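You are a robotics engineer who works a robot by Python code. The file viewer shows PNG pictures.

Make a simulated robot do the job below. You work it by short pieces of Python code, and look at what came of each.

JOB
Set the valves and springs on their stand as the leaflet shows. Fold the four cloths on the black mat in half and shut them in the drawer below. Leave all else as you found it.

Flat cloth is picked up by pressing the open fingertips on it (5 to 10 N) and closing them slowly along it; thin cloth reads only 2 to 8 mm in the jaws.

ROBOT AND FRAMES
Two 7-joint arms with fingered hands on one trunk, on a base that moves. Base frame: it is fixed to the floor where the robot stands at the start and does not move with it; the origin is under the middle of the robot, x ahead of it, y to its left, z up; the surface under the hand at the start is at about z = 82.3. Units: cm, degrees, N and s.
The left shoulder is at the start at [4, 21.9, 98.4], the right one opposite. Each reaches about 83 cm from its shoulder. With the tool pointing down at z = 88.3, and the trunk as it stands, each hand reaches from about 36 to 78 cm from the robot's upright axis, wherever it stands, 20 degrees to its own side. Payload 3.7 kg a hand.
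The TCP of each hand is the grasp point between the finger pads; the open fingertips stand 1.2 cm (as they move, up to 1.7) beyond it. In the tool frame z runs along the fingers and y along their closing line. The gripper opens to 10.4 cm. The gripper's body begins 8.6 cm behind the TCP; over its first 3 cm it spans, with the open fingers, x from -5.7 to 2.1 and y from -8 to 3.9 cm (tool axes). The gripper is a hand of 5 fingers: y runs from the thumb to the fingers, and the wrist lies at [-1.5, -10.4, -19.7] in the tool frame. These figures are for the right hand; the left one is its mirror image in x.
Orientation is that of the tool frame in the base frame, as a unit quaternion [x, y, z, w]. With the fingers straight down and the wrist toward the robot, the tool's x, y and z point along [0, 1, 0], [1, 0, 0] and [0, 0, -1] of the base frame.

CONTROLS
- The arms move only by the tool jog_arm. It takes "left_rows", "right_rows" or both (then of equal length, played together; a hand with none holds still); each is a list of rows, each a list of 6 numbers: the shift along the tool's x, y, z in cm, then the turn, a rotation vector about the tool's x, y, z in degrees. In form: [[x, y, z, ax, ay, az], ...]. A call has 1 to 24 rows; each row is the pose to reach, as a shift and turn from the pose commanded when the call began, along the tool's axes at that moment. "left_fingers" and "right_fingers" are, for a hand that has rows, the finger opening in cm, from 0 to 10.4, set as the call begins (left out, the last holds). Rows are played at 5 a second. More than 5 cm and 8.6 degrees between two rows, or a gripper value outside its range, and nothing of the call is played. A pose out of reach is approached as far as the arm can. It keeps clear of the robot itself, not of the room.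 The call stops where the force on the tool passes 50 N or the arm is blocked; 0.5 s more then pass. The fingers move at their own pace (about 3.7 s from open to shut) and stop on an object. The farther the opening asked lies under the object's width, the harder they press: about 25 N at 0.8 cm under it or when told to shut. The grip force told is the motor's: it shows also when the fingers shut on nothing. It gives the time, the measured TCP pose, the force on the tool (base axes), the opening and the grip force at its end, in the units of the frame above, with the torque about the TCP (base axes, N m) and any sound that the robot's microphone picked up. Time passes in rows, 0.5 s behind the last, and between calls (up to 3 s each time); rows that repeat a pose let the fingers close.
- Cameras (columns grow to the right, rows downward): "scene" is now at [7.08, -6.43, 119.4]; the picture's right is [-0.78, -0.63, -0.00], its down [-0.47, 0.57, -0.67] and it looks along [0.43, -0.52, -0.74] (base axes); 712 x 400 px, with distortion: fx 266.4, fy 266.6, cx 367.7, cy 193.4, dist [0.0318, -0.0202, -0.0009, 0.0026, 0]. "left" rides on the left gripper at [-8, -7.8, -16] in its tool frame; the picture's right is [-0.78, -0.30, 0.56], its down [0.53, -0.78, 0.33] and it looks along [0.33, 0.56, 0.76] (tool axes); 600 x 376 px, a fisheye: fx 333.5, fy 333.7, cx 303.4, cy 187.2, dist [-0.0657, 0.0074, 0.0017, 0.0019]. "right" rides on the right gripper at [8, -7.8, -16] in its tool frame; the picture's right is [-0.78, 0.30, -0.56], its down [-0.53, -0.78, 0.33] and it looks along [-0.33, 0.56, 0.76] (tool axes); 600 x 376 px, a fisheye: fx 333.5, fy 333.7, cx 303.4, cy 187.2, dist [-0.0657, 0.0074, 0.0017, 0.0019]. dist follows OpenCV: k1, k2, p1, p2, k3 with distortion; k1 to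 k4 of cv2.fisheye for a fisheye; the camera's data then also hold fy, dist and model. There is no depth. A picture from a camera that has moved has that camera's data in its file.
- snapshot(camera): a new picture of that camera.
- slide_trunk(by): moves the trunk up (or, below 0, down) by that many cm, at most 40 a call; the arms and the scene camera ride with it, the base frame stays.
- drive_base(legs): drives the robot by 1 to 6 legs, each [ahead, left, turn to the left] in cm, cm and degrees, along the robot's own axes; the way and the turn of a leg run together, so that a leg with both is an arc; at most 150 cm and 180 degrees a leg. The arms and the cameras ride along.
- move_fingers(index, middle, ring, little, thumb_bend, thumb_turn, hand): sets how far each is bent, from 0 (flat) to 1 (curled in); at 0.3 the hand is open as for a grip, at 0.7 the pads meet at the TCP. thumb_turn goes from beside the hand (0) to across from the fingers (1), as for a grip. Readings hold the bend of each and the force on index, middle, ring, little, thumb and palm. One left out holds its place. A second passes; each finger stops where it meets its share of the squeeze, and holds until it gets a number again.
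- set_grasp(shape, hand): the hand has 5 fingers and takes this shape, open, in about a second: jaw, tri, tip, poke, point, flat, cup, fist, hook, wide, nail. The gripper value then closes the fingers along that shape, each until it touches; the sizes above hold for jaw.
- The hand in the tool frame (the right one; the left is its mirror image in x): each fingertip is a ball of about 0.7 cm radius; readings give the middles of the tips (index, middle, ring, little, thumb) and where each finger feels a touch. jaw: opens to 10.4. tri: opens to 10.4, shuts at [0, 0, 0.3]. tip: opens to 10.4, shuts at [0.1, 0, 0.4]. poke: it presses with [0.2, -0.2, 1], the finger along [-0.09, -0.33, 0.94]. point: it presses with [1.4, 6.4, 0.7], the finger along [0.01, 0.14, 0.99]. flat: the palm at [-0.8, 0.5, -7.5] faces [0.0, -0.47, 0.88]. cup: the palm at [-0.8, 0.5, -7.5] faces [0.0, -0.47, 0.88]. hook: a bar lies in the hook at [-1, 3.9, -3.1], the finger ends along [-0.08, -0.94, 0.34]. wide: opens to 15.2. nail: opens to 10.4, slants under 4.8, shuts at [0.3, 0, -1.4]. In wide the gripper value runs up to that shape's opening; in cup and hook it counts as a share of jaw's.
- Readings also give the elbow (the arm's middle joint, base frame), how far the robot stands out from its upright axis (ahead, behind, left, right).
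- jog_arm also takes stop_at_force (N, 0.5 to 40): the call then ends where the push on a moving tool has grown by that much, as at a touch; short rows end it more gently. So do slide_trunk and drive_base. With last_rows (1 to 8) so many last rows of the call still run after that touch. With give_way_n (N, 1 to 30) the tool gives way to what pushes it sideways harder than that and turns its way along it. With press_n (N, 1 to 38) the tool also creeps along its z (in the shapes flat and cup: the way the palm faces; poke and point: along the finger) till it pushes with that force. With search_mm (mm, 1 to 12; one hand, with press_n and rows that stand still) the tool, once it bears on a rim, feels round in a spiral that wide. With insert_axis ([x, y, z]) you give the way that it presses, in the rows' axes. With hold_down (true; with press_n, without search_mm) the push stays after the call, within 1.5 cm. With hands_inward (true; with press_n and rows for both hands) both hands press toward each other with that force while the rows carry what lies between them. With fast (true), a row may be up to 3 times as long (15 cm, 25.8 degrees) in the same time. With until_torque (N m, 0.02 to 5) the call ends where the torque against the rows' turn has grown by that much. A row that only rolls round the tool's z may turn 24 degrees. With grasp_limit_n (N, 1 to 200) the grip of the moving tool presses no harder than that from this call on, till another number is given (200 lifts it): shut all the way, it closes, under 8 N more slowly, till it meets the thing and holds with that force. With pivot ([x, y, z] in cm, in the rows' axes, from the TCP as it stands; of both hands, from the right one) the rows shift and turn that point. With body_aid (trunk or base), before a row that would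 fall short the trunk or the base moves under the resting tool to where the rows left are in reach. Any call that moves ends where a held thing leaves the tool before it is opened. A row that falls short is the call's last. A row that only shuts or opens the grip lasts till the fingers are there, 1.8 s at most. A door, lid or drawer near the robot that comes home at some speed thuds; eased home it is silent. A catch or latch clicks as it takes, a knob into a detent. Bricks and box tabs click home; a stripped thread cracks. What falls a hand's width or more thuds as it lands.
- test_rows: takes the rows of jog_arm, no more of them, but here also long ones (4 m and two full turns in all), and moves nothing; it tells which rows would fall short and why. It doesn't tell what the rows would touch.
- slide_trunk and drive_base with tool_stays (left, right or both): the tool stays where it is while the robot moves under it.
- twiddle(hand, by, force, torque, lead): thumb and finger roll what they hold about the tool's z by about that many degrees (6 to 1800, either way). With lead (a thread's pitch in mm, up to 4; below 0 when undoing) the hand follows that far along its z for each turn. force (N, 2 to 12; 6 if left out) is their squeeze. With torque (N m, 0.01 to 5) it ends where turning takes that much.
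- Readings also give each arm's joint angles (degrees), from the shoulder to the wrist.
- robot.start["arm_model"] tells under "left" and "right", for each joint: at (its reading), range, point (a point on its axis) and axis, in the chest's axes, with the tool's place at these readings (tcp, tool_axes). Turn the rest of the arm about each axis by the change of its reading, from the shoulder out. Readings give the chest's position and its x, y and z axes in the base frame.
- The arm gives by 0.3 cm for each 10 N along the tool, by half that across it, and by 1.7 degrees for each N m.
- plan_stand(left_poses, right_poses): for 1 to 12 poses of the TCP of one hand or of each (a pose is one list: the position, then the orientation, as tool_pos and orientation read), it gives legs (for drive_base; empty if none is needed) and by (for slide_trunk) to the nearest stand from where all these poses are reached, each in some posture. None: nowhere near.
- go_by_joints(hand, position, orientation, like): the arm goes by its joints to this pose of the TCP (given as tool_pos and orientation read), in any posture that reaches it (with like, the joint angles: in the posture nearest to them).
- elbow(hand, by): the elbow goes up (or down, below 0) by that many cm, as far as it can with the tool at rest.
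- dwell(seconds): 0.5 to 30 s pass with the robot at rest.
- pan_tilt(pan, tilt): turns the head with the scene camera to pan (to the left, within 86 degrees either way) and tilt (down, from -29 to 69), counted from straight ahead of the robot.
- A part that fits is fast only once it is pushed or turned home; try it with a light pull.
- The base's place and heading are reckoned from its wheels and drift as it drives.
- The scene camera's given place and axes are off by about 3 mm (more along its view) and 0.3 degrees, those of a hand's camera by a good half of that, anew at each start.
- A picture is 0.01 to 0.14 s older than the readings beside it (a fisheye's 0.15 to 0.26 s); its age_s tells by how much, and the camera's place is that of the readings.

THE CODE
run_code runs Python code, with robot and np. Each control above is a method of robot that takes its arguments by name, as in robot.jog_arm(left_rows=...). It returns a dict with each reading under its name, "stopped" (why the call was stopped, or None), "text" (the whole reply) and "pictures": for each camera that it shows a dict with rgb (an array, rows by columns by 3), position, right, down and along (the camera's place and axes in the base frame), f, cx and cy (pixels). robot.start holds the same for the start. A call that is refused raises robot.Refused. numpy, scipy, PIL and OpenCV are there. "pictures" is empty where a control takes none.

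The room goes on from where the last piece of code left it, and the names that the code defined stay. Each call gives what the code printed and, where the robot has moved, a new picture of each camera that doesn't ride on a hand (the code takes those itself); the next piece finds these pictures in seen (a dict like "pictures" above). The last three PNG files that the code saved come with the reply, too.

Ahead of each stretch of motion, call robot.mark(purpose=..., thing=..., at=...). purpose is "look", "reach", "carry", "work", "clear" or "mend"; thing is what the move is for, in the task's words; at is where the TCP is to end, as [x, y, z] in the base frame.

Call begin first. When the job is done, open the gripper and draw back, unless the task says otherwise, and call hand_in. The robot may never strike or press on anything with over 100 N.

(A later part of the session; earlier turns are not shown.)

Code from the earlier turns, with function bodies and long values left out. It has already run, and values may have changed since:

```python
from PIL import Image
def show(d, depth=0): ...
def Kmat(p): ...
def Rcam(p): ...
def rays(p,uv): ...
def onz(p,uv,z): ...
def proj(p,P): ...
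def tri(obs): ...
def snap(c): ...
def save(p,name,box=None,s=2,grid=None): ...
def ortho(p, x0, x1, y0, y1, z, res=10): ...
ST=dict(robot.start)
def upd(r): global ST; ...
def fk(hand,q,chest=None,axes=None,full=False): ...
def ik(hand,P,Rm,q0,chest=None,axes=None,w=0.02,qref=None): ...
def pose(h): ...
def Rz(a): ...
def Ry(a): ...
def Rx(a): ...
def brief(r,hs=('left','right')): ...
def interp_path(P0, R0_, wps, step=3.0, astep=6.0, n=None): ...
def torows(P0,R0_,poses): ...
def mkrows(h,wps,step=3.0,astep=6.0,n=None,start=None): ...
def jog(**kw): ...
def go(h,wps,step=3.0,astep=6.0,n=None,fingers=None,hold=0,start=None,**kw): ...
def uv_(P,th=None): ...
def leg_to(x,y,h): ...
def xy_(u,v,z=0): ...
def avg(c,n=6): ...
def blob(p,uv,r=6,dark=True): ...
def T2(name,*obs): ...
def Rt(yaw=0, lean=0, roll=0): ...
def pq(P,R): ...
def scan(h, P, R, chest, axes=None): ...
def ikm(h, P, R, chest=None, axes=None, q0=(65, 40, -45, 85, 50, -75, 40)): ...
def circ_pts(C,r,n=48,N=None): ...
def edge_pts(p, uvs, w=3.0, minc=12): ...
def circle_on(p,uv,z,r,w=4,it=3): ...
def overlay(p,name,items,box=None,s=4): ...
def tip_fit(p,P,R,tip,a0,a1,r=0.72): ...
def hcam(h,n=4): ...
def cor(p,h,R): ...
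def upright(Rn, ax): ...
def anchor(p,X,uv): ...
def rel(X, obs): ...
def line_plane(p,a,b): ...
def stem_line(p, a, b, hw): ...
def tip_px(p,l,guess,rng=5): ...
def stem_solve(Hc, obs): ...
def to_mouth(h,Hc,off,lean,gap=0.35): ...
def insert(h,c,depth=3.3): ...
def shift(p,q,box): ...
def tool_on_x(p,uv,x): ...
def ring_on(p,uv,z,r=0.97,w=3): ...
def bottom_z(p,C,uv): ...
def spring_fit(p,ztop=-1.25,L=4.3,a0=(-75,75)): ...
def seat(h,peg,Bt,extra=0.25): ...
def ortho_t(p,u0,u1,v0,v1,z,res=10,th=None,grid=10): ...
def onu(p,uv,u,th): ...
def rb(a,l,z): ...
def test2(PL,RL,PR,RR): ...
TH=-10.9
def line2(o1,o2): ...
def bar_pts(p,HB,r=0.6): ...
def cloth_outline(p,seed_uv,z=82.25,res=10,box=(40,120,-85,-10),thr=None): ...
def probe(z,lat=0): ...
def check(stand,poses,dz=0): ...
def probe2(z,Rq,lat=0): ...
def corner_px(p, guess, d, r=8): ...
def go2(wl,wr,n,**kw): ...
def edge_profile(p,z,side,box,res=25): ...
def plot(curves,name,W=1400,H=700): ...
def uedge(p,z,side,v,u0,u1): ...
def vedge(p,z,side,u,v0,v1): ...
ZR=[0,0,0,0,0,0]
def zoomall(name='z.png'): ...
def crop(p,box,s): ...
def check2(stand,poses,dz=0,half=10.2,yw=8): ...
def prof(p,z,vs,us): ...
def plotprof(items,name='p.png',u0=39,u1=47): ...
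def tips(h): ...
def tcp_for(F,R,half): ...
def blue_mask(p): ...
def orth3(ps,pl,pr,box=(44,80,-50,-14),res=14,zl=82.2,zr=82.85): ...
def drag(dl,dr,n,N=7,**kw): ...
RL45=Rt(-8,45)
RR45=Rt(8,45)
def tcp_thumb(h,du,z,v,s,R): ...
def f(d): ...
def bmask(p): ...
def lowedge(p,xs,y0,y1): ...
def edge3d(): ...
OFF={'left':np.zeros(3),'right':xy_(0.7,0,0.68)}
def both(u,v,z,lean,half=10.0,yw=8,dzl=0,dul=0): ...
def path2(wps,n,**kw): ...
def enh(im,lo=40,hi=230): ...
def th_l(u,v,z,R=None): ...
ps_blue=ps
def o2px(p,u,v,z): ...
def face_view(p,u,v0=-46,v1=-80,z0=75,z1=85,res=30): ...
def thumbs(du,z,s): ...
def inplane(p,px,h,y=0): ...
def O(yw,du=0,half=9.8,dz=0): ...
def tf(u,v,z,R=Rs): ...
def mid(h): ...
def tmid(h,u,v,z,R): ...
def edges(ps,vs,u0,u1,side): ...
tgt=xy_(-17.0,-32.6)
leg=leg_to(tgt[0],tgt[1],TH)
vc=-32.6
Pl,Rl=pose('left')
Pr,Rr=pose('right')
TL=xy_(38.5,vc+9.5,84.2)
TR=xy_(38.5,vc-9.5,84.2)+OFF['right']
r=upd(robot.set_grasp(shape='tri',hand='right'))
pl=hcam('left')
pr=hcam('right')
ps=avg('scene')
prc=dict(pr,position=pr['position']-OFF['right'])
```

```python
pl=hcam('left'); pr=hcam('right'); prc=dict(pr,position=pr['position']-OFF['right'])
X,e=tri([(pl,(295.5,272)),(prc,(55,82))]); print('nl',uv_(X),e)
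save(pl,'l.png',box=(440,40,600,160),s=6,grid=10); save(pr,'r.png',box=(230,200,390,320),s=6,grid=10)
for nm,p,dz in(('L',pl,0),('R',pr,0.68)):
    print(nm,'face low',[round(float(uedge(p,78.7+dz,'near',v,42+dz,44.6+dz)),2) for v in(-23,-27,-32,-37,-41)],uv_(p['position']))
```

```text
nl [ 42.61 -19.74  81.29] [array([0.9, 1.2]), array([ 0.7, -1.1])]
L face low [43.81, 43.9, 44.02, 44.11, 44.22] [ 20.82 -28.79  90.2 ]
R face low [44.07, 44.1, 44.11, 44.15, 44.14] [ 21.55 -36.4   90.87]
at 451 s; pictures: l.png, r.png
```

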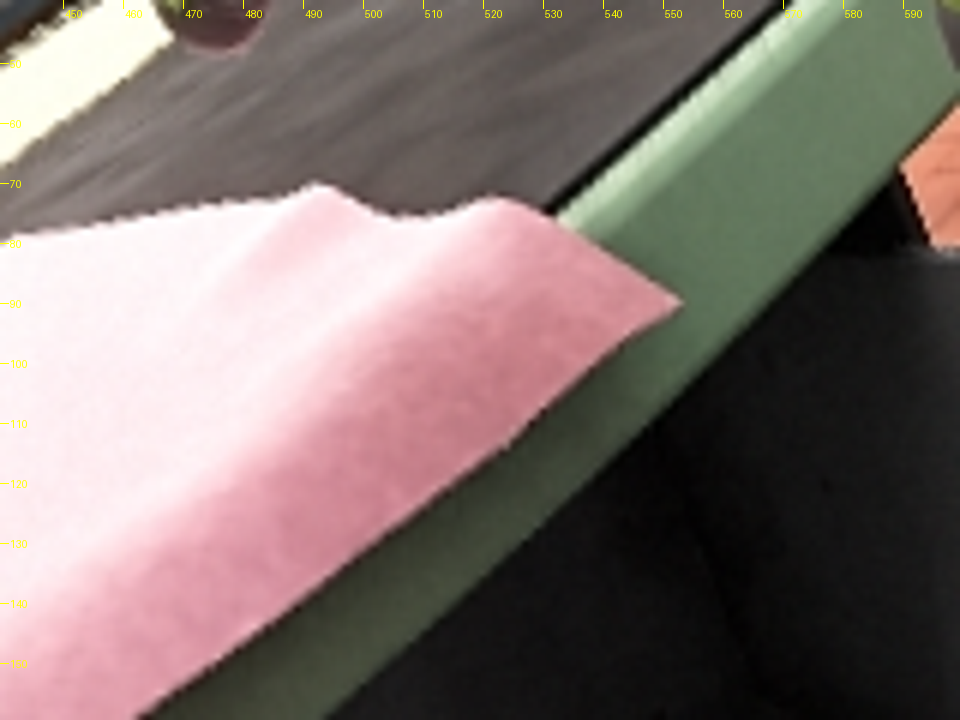

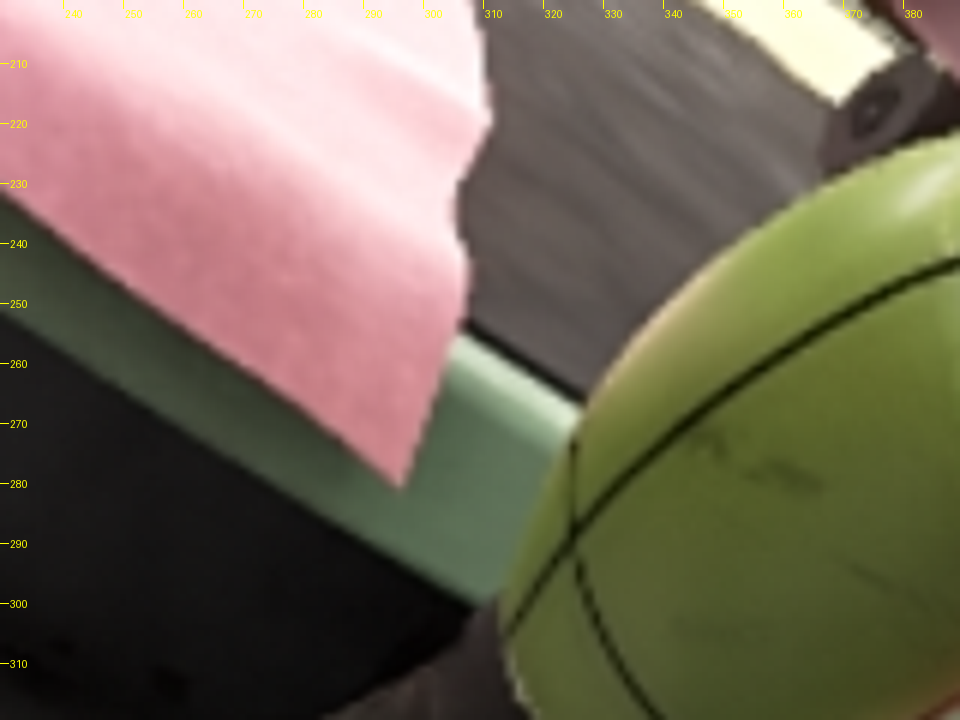

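```python
X,e=tri([(pl,(553,89.5)),(prc,(296.3,280.8))]); print('nr',uv_(X),e)
FACE={'left':43.35,'right':44.05}
vL,vR=-22.3,-42.4
RLb=Rt(-8,42)
TL=tcp_for((46.9,-23.0,83.15),RLb,4.25)
TR=tcp_thumb('right',-3.0,78.7,vR,8.5,RR45)
robot.mark(purpose='reach',thing='pink cloth',at=[float(x) for x in TL])
r=go2([(TL+xy_(-0.5,0,1.6),RLb),(TL,RLb)],[(TR+xy_(-0.3,0,0.3),RR45),(TR,RR45)],[5,2],left_fingers=7.05,right_fingers=7.05)
print(tips('left'),tips('right'))
ax42=[0.0]+[float(x) for x in np.round(RLb.T@np.array([0,0,-1.]),3)[1:]]
robot.mark(purpose='work',thing='pink cloth',at=[float(x) for x in TL+xy_(-1.6,0,-0.6)])
r=jog(left_rows=[ZR]*6,press_n=7,insert_axis=ax42); print(tips('left'))
if abs(tips('left')[0][2]-82.66)<0.5:
    r=drag((-1.6,0),None,7); print(tips('left'))
pl=hcam('left'); pr=hcam('right'); ps=avg('scene'); prc=dict(pr,position=pr['position']-OFF['right'])
save(pl,'l.png',s=2,grid=20); save(pr,'r.png',s=2,grid=20)
Image.fromarray(np.vstack([face_view(p,41.8,v0=-15,v1=-50) for p in(ps,pl,prc)])).save('o.png')
```

```text
nr [ 41.46 -44.53  80.82] [array([1.7, 2.1]), array([ 1.4, -2.5])]
t 452.5 stopped None
  left [38.48, -30.38, 80.64] [0.758, 0.545, 0.206, 0.293] F [0.1, 0.2, 0.2] T [0.0, 0.05, -0.01] open 7.29 grip 0.0 ff [0.0, 0.0, 0.0, 0.0, 0.1, 0.0] q [28.8, 27.2, -48.9, 98.1, -26.4, -43.3, 67.4] elb [2.51, 2.0, 86.3]
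  right [35.1, -49.5, 82.58] [0.671, 0.637, 0.261, 0.275] F [-1.1, -0.8, -1.1] T [0.06, -0.21, 0.1] open 7.17 grip 0.0 ff [0.0, 0.1, 0.1, 0.0, 0.1, 0.1] q [34.8, 29.7, -56.6, 99.0, -29.0, -46.4, 75.1] elb [-9.19, -68.29, 88.29]
  > left joints allow a turn about the tool's z of: [320.0, -80.0]
  > right joints allow a turn about the tool's z of: [100.0, -320.0]
(array([ 46.88, -23.11,  83.14]), array([ 40.52, -22.13,  77.59])) (array([ 47.08, -41.49,  85.27]), array([ 41.04, -42.3 ,  79.27]))
t 453.8 stopped None
  left [38.46, -30.37, 80.04] [0.757, 0.543, 0.209, 0.298] F [-2.3, 0.7, 6.1] T [-0.03, -0.19, 0.04] open 7.32 grip 0.1 ff [0.3, 0.1, 0.0, 0.0, 0.0, 0.0] q [27.8, 26.6, -48.3, 96.9, -28.7, -41.7, 68.6] elb [2.11, 1.79, 85.9]
  > left_mean force: [-0.93, 0.62, 3.27]
  > left_touch: [[-0.9, 3.9, 0.91], -, -, -, -]
  > right_mean force: [-1.09, -0.76, -1.17]
  > left joints allow a turn about the tool's z of: [320.0, -80.0]
(array([ 46.9 , -22.98,  82.67]), array([ 40.54, -22.13,  76.95]))
t 455.7 stopped None
  left [37.16, -30.18, 80.07] [0.756, 0.544, 0.209, 0.298] F [5.3, -1.1, 7.6] T [-0.04, -0.06, 0.06] open 7.26 grip 0.0 ff [0.3, 0.3, 0.1, 0.0, 0.0, 0.1] q [25.8, 27.4, -48.0, 100.0, -29.6, -43.1, 68.4] elb [1.2, 2.4, 85.61]
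  > left joints allow a turn about the tool's z of: [320.0, -70.0]
(array([ 45.57, -23.11,  82.71]), array([ 39.23, -22.2 ,  76.98]))
at 456 s; pictures: scene, l.png, r.png, o.png
```

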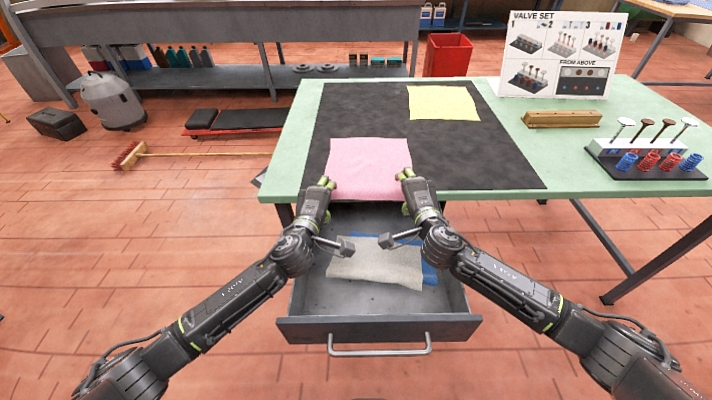

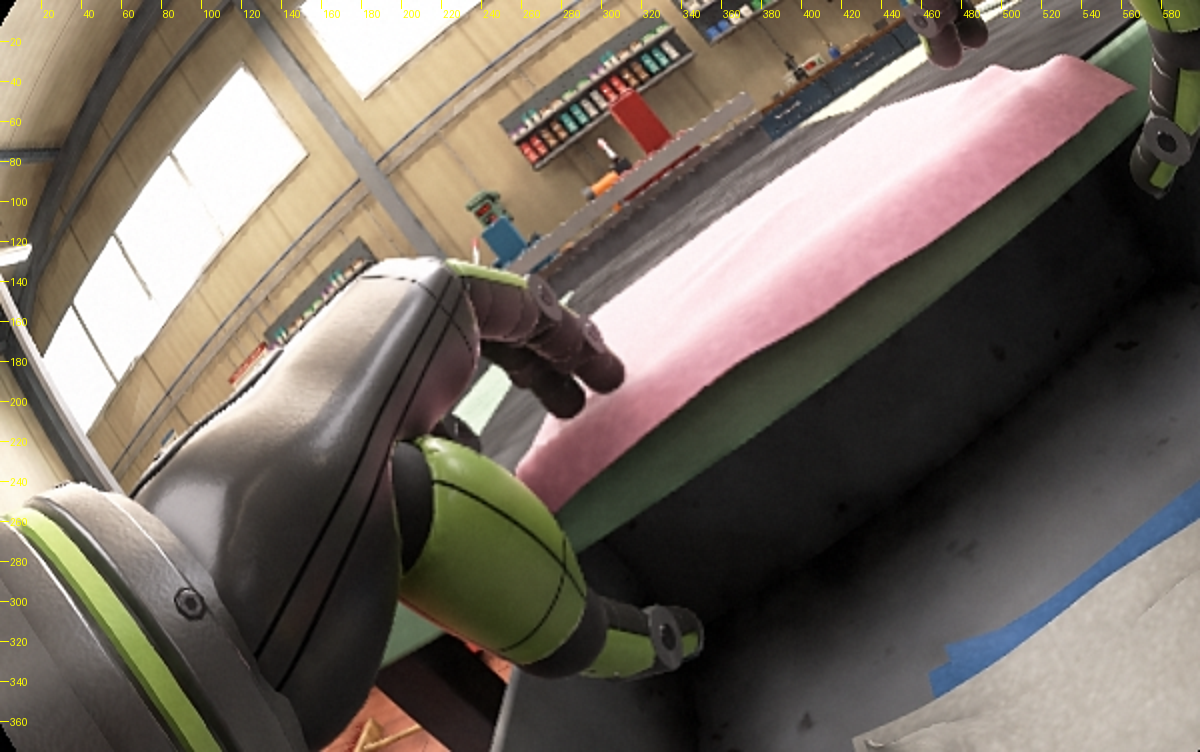

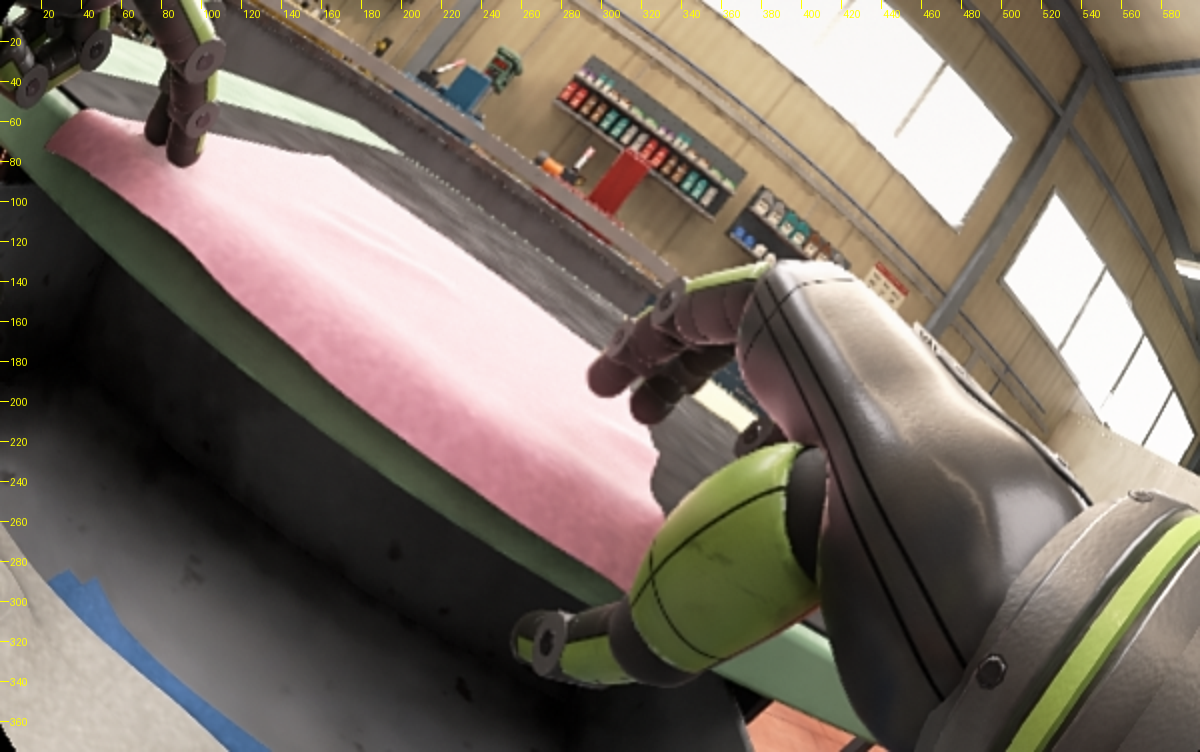

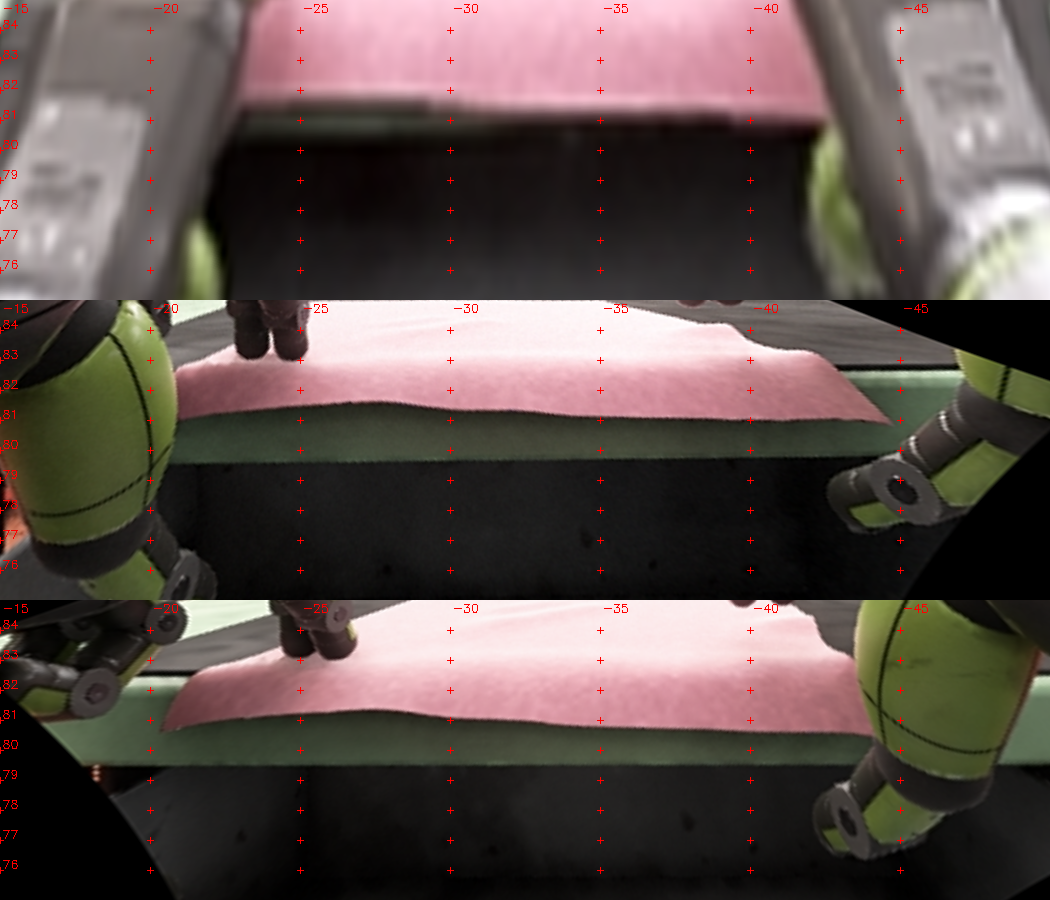

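```python
r=drag((-0.6,0),None,3); print(tips('left'))
Pl,Rl=pose('left')
a=thumbs(-2.2,79.2,8.5); b=thumbs(-0.9,79.0,8.5)
robot.mark(purpose='reach',thing='pink cloth',at=[float(x) for x in b[0]])
r=go2([(Pl+[0,0,1.6],Rl),(a[0]+[0,0,0.3],RL45)],[(pose('right')[0],RR45),(thumbs(-2.2,78.8,8.5)[1],RR45)],[2,3])
print(tips('left'),tips('right'))
c=thumbs(-0.85,80.3,8.5)
r=go2([(b[0],RL45),(c[0],RL45)],[(b[1],RR45),(c[1],RR45)],[3,3],stop_at_force=6)
print(tips('left'),tips('right'))
if r['stopped'] is None:
    a=thumbs(-0.95,81.8,4.45)
    r=go2([(a[0],RL45)],[(a[1],RR45)],[7],left_fingers=3.0,right_fingers=3.0)
    print(tips('left'),tips('right'))
pl=hcam('left'); pr=hcam('right')
save(pl,'l.png',s=2,grid=20); save(pr,'r.png',s=2,grid=20)
```

```text
t 456.9 stopped None
  left [36.6, -30.07, 80.15] [0.756, 0.545, 0.21, 0.298] F [5.5, -1.4, 7.9] T [-0.03, -0.07, 0.02] open 7.29 grip 0.1 ff [0.3, 0.2, 0.1, 0.1, 0.0, 0.0] q [25.0, 27.7, -47.9, 101.3, -29.8, -43.7, 68.2] elb [0.91, 2.61, 85.5]
  > left joints allow a turn about the tool's z of: [320.0, -70.0]
(array([ 44.96, -23.05,  82.76]), array([ 38.66, -22.2 ,  77.06]))
t 458.2 stopped None
  left [38.64, -30.45, 82.08] [0.754, 0.538, 0.218, 0.306] F [0.1, 0.1, 0.3] T [0.02, 0.08, -0.01] open 7.14 grip 0.1 ff [0.1, 0.0, 0.0, 0.0, 0.0, 0.0] q [28.2, 26.9, -47.3, 99.3, -27.9, -42.3, 66.6] elb [2.3, 2.0, 86.1]
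  right [35.91, -49.71, 82.73] [0.67, 0.636, 0.264, 0.278] F [-1.2, -0.7, -1.5] T [0.04, -0.27, 0.08] open 7.17 grip 0.0 ff [0.1, 0.1, 0.1, 0.0, 0.0, 0.1] q [36.1, 29.5, -57.2, 97.3, -29.3, -45.7, 76.2] elb [-8.59, -68.31, 88.71]
  > left joints allow a turn about the tool's z of: [320.0, -70.0]
  > right joints allow a turn about the tool's z of: [100.0, -320.0]
(array([ 46.98, -23.02,  84.78]), array([ 40.82, -22.16,  78.91])) (array([ 47.89, -41.55,  85.45]), array([ 41.91, -42.35,  79.4 ]))
t 459.8 stopped None
  left [40.11, -30.89, 83.52] [0.753, 0.536, 0.222, 0.311] F [-0.1, 0.0, 0.0] T [0.0, 0.04, 0.01] open 6.72 grip 0.0 ff [0.1, 0.0, 0.0, 0.0, 0.2, 0.0] q [30.8, 26.0, -47.0, 97.6, -26.1, -42.0, 65.2] elb [3.4, 1.3, 86.6]
  right [37.22, -49.94, 84.16] [0.67, 0.636, 0.264, 0.277] F [-1.1, -0.6, -1.3] T [0.04, -0.24, 0.06] open 7.17 grip 0.1 ff [0.0, 0.0, 0.0, 0.1, 0.0, 0.1] q [38.7, 28.9, -56.8, 96.1, -26.0, -45.4, 74.1] elb [-7.5, -68.2, 89.4]
  > left joints allow a turn about the tool's z of: [320.0, -80.0]
  > right joints allow a turn about the tool's z of: [110.0, -320.0]
(array([ 48.47, -23.18,  86.26]), array([ 42.4 , -22.39,  80.36])) (array([ 49.23, -41.53,  86.87]), array([ 43.23, -42.32,  80.83]))
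t 461.7 stopped None
  left [38.73, -30.38, 83.6] [0.753, 0.536, 0.223, 0.311] F [-1.3, 0.2, 0.4] T [0.0, 0.07, 0.02] open 2.79 grip 0.1 ff [0.0, 0.0, 0.1, 0.0, 1.3, 0.0] q [29.3, 27.7, -47.5, 100.8, -26.7, -43.6, 66.0] elb [2.81, 2.29, 86.6]
  right [35.63, -49.88, 84.32] [0.669, 0.636, 0.264, 0.278] F [-1.0, -0.9, -1.3] T [0.06, -0.24, 0.11] open 2.91 grip 0.1 ff [0.0, 0.0, 0.1, 0.0, 0.0, 0.0] q [36.8, 30.4, -56.6, 99.8, -26.4, -47.2, 73.7] elb [-8.6, -68.79, 89.09]
  > left_touch: [-, -, -, -, [0.0, -1.7, 0.9]]
  > left joints allow a turn about the tool's z of: [320.0, -80.0]
  > right joints allow a turn about the tool's z of: [100.0, -320.0]
(array([ 45.28, -22.72,  84.7 ]), array([ 42.56, -22.4 ,  82.13])) (array([ 46.21, -42.03,  85.52]), array([ 43.06, -42.42,  82.53]))
at 462 s; pictures: scene, l.png, r.png
```

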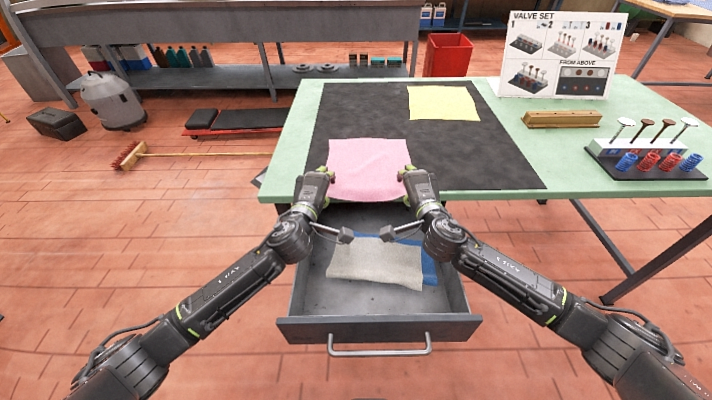

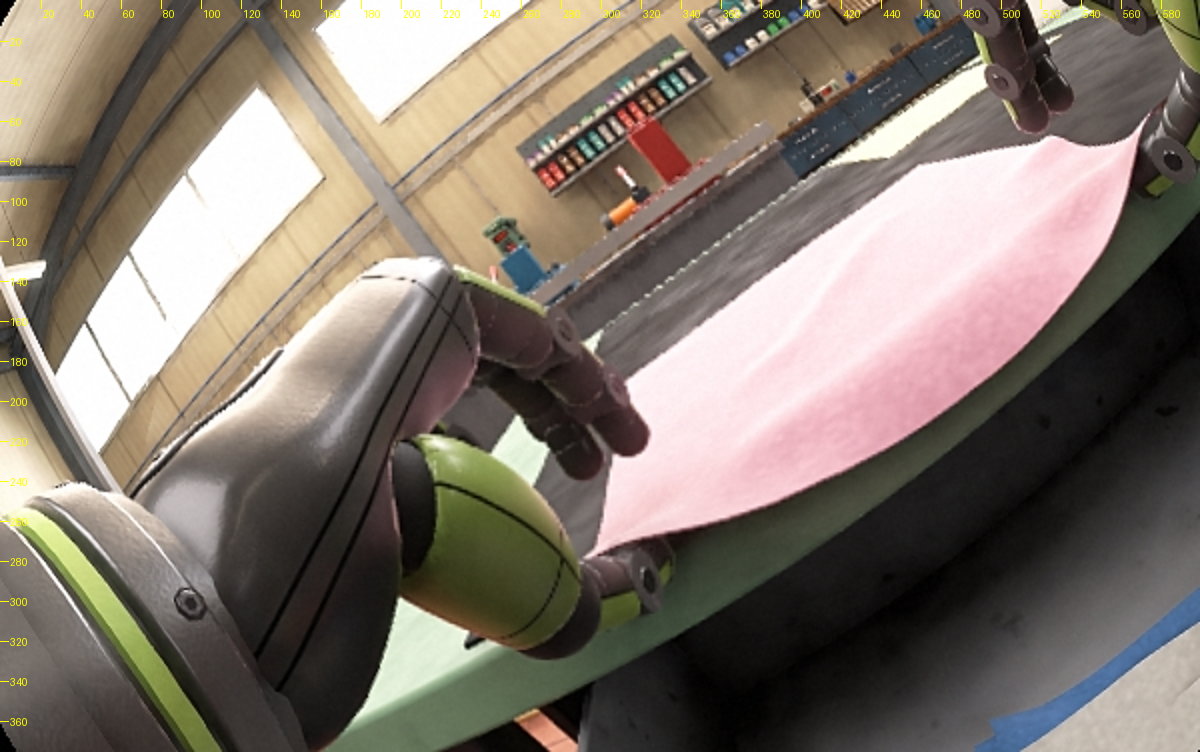

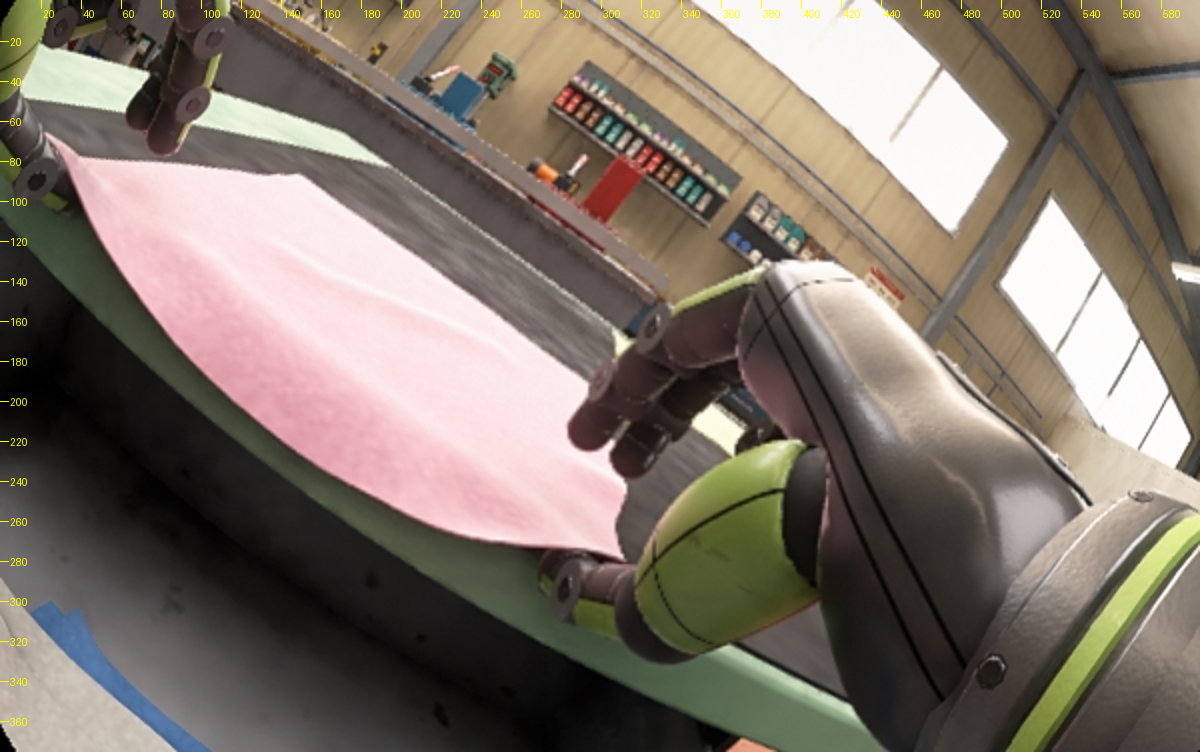

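```python
aL=tcp_thumb('left',-0.95,82.25,vL,1.6,RL45); aR=tcp_thumb('right',-0.8,82.15,vR,1.6,RR45)
robot.mark(purpose='reach',thing='pink cloth',at=[float(x) for x in aL])
r=go2([(aL,RL45)],[(aR,RR45)],[10],left_fingers=0,right_fingers=0,grasp_limit_n=7.5)
print(tips('left'),tips('right'),[np.round(uv_(pose(h)[0]-OFF[h]),2) for h in('left','right')])
pl=hcam('left'); pr=hcam('right')
save(pl,'l.png',s=2,grid=20); save(pr,'r.png',s=2,grid=20)
```

```text
t 464.3 stopped None
  left [37.79, -30.0, 83.05] [0.75, 0.539, 0.224, 0.311] F [0.9, 0.4, 1.7] T [0.01, 0.01, 0.0] open 0.12 grip 7.2 ff [0.0, 0.0, 0.0, 0.0, 0.0, 0.0] q [27.2, 27.9, -47.0, 102.4, -28.8, -44.1, 66.7] elb [1.89, 2.5, 86.12]
  right [34.88, -49.74, 83.65] [0.669, 0.636, 0.264, 0.278] F [-0.9, -0.7, -1.0] T [0.05, -0.21, 0.1] open 0.0 grip 7.9 ff [0.1, 0.0, 0.0, 0.0, 0.1, 0.0] q [35.2, 30.7, -56.4, 100.7, -28.0, -47.2, 74.4] elb [-9.3, -68.8, 88.71]
  > left joints allow a turn about the tool's z of: [320.0, -70.0]
  > right joints allow a turn about the tool's z of: [100.0, -320.0]
(array([ 42.78, -22.3 ,  82.65]), array([ 41.86, -22.25,  81.87])) (array([ 44.06, -42.25,  83.46]), array([ 43.03, -42.4 ,  82.57])) [array([ 42.78, -22.31,  83.05]), array([ 42.96, -42.25,  82.97])]
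at 464 s; pictures: scene, l.png, r.png
```

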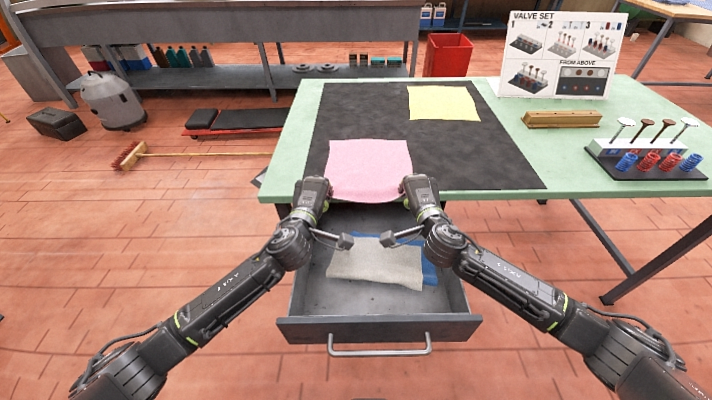

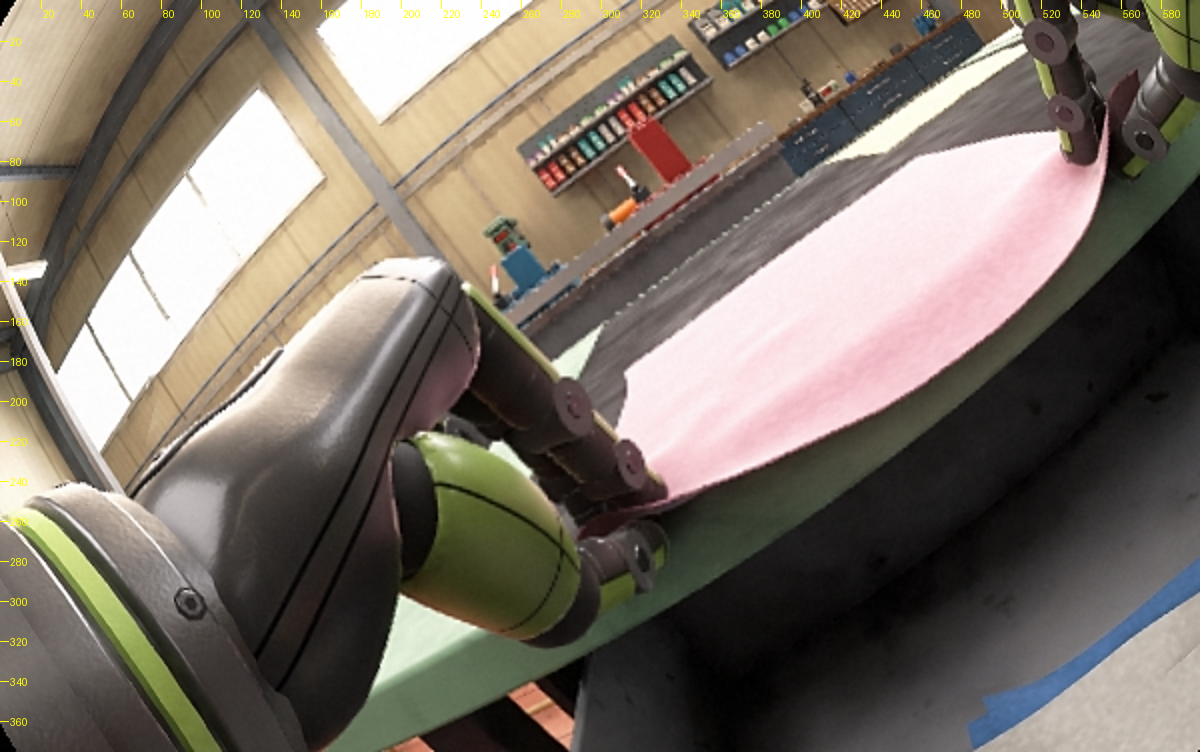

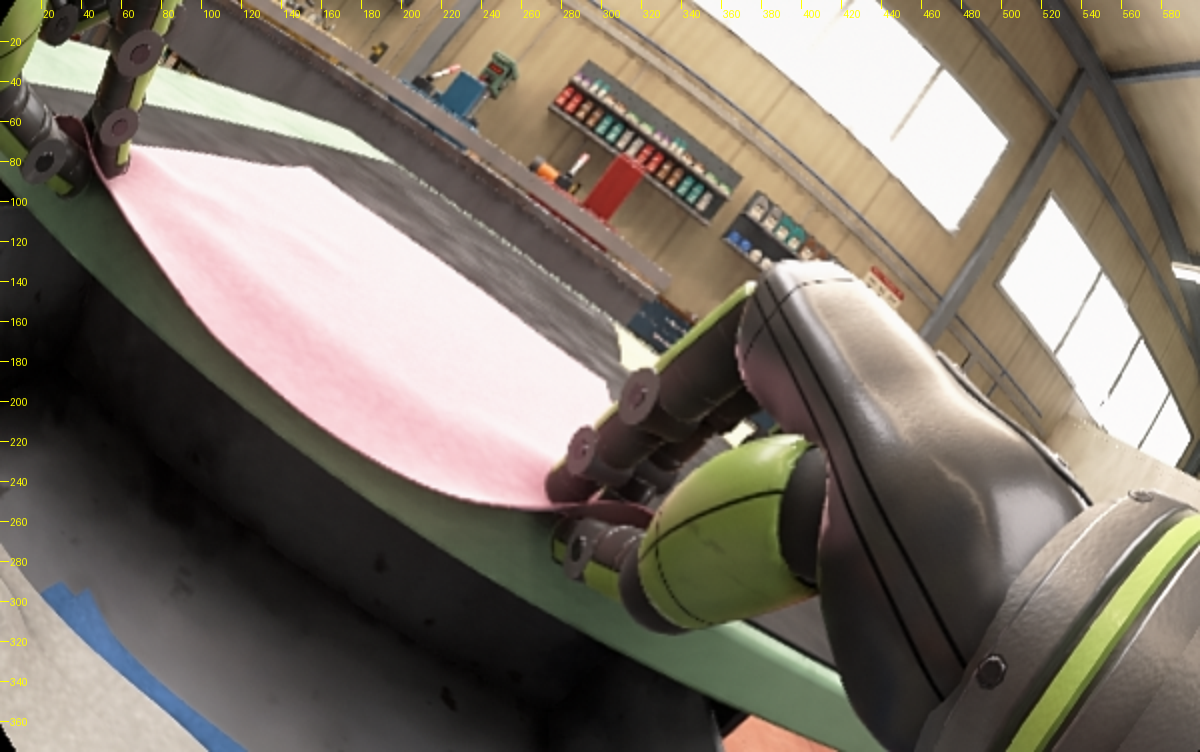

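```python
vc=-32.3
robot.mark(purpose='carry',thing='pink cloth',at=[float(x) for x in xy_(37.5,-35.3+9.95,103)])
o=dict(half=9.97)
r=jog(**path2([(43,vc,88.5,40,o),(42,vc-0.3,98,26,o),(39.5,vc-1.2,105.5,14,o),(37,-34.5,107.5,7,o),(37.5,-35.3,103,4,o)],[4,5,4,3,3]))
ps=avg('scene'); pl=hcam('left'); pr=hcam('right')
save(pl,'l.png',s=2,grid=20); save(pr,'r.png',s=2,grid=20); save(ps,'s.png',box=(260,70,500,330),s=4,grid=10)
```

```text
t 469.2 stopped None
  left [31.95, -31.92, 102.95] [0.814, 0.58, 0.018, 0.029] F [0.2, 0.0, 0.1] T [-0.01, 0.06, 0.0] open 0.0 grip 7.5 ff [0.0, 0.2, 0.0, 0.0, 0.0, 0.0] q [75.5, 22.1, -49.1, 101.3, 44.7, -102.3, 47.5] elb [15.98, -3.32, 104.8]
  right [28.92, -51.77, 103.64] [0.722, 0.691, 0.027, 0.025] F [-0.4, -0.1, -0.4] T [0.04, -0.08, 0.01] open 0.0 grip 7.4 ff [0.1, 0.1, 0.1, 0.1, 0.1, 0.1] q [76.0, 30.2, -47.8, 101.8, 50.0, -98.5, 42.8] elb [1.08, -70.7, 105.53]
  > left joints allow a turn about the tool's z of: [130.0, -130.0]
  > right joints allow a turn about the tool's z of: [130.0, -120.0]
at 470 s; pictures: scene, l.png, r.png, s.png
```

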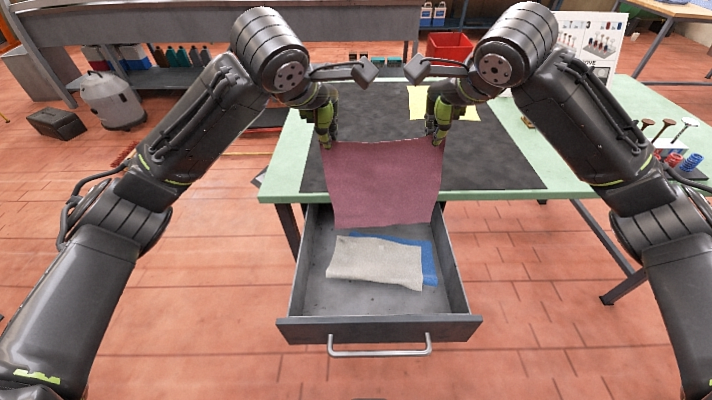

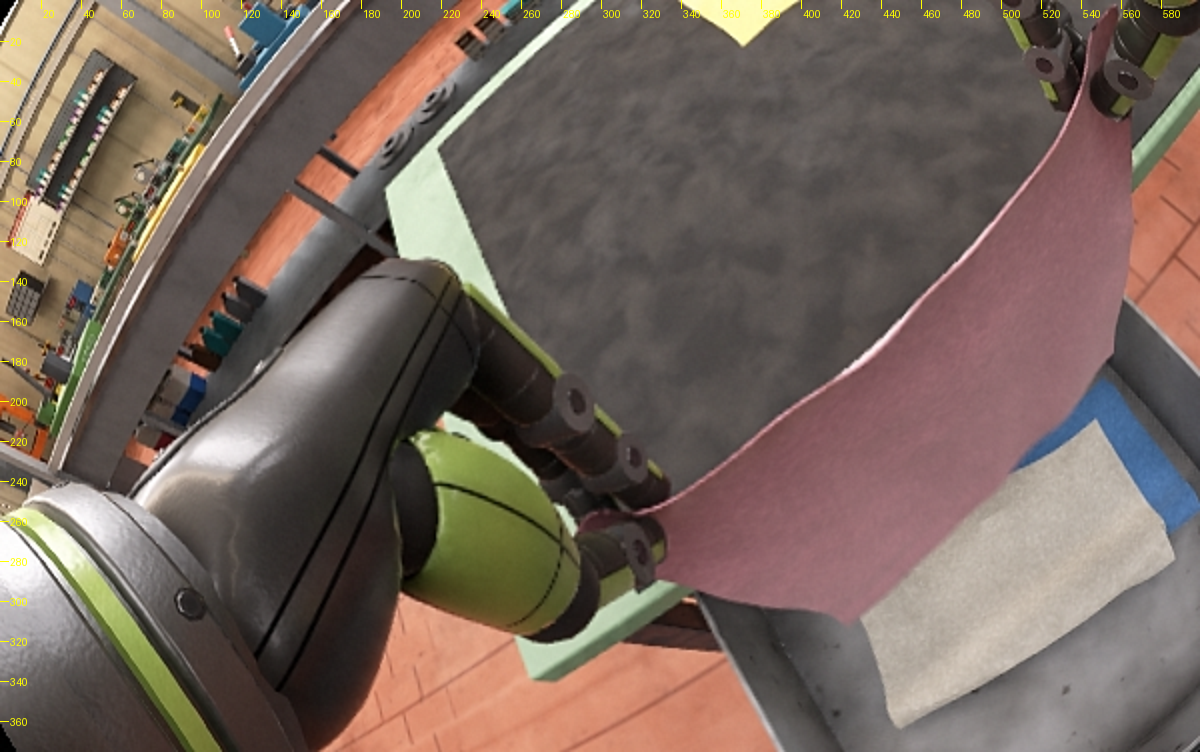

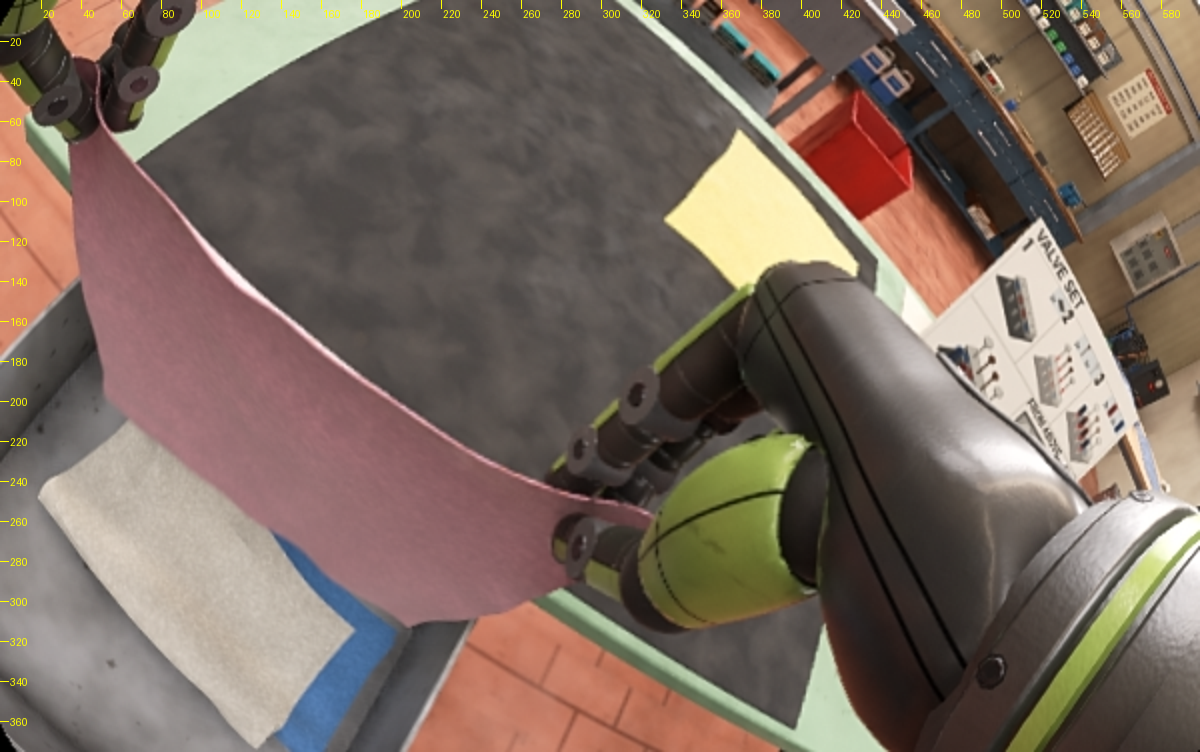

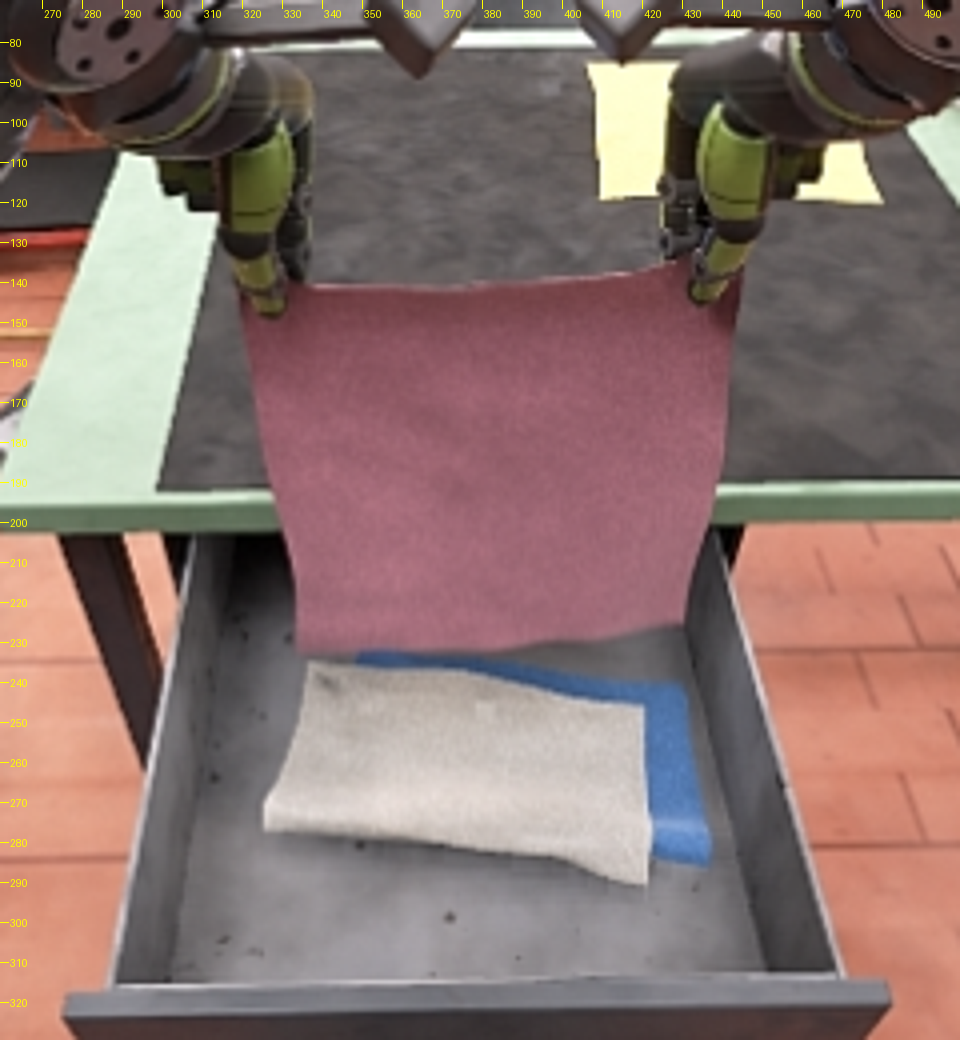

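```python
prc=dict(pr,position=pr['position']-OFF['right'])
for nm,a,b,c in(('LL',(422,311),(51,198),(333.5,233)),('LR',(556,175),(203,313),(429.5,225.5)),('w nl',(449,364),(19,248),(325.5,277)),('w nr',(587,279),(128,374),(421,290.5)),('w fr',(548,210),(176,314),(420,246))):
    X,e=tri([(pl,a),(prc,b),(ps,c)]); print(nm,np.round(uv_(X),1),e)
print([np.round(uv_(pose(h)[0]-OFF[h]),2) for h in('left','right')])
Image.fromarray(ortho_t(ps,12,46,-58,-12,66.8,res=20,grid=5)).save('o.png')
save(pl,'l.png',box=(470,0,600,90),s=8,grid=10); save(pr,'r.png',box=(0,0,130,110),s=8,grid=10)
for h,p in(('right',pl),('left',prc)):
    P,R=pose(h); P=P-OFF[h]
    for x in(-2.4,0,2.4): print(h,x,[np.round(proj(p,P+R@np.array([x,0,z]))[0]).tolist() for z in(0,-1,-2,-3,-4)])
```

```text
LL [ 36.1 -23.5  74.9] [array([-0.5,  1.5]), array([1.9, 2.2]), array([-0.8, -0.7])]
LR [ 37.8 -49.3  75.6] [array([-0.3,  2.3]), array([2.3, 0.6]), array([-0.3, -0.3])]
w nl [ 27.8 -21.4  66.6] [array([-0.2,  0.3]), array([0.6, 1. ]), array([-0.4, -0.3])]
w nr [ 24.  -46.1  66.7] [array([0. , 0.6]), array([1.3, 0.6]), array([-0.6, -0.1])]
w fr [ 36.9 -47.6  67.2] [array([-0.2,  0.6]), array([1.4, 1. ]), array([-0.7, -0.1])]
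[array([ 37.41, -25.3 , 102.95]), array([ 37.49, -45.37, 102.96])]
right -2.4 [[557.0, 22.0], [556.0, 11.0], [556.0, -1.0], [555.0, -13.0], [555.0, -25.0]]
right 0 [[544.0, 41.0], [544.0, 30.0], [543.0, 18.0], [543.0, 5.0], [542.0, -8.0]]
right 2.4 [[529.0, 62.0], [529.0, 51.0], [528.0, 40.0], [527.0, 27.0], [526.0, 13.0]]
left -2.4 [[76.0, 65.0], [77.0, 54.0], [77.0, 42.0], [78.0, 29.0], [79.0, 16.0]]
left 0 [[61.0, 43.0], [62.0, 32.0], [62.0, 20.0], [63.0, 8.0], [64.0, -6.0]]
left 2.4 [[49.0, 24.0], [49.0, 13.0], [49.0, 1.0], [50.0, -11.0], [51.0, -23.0]]
at 470 s; pictures: o.png, l.png, r.png
```

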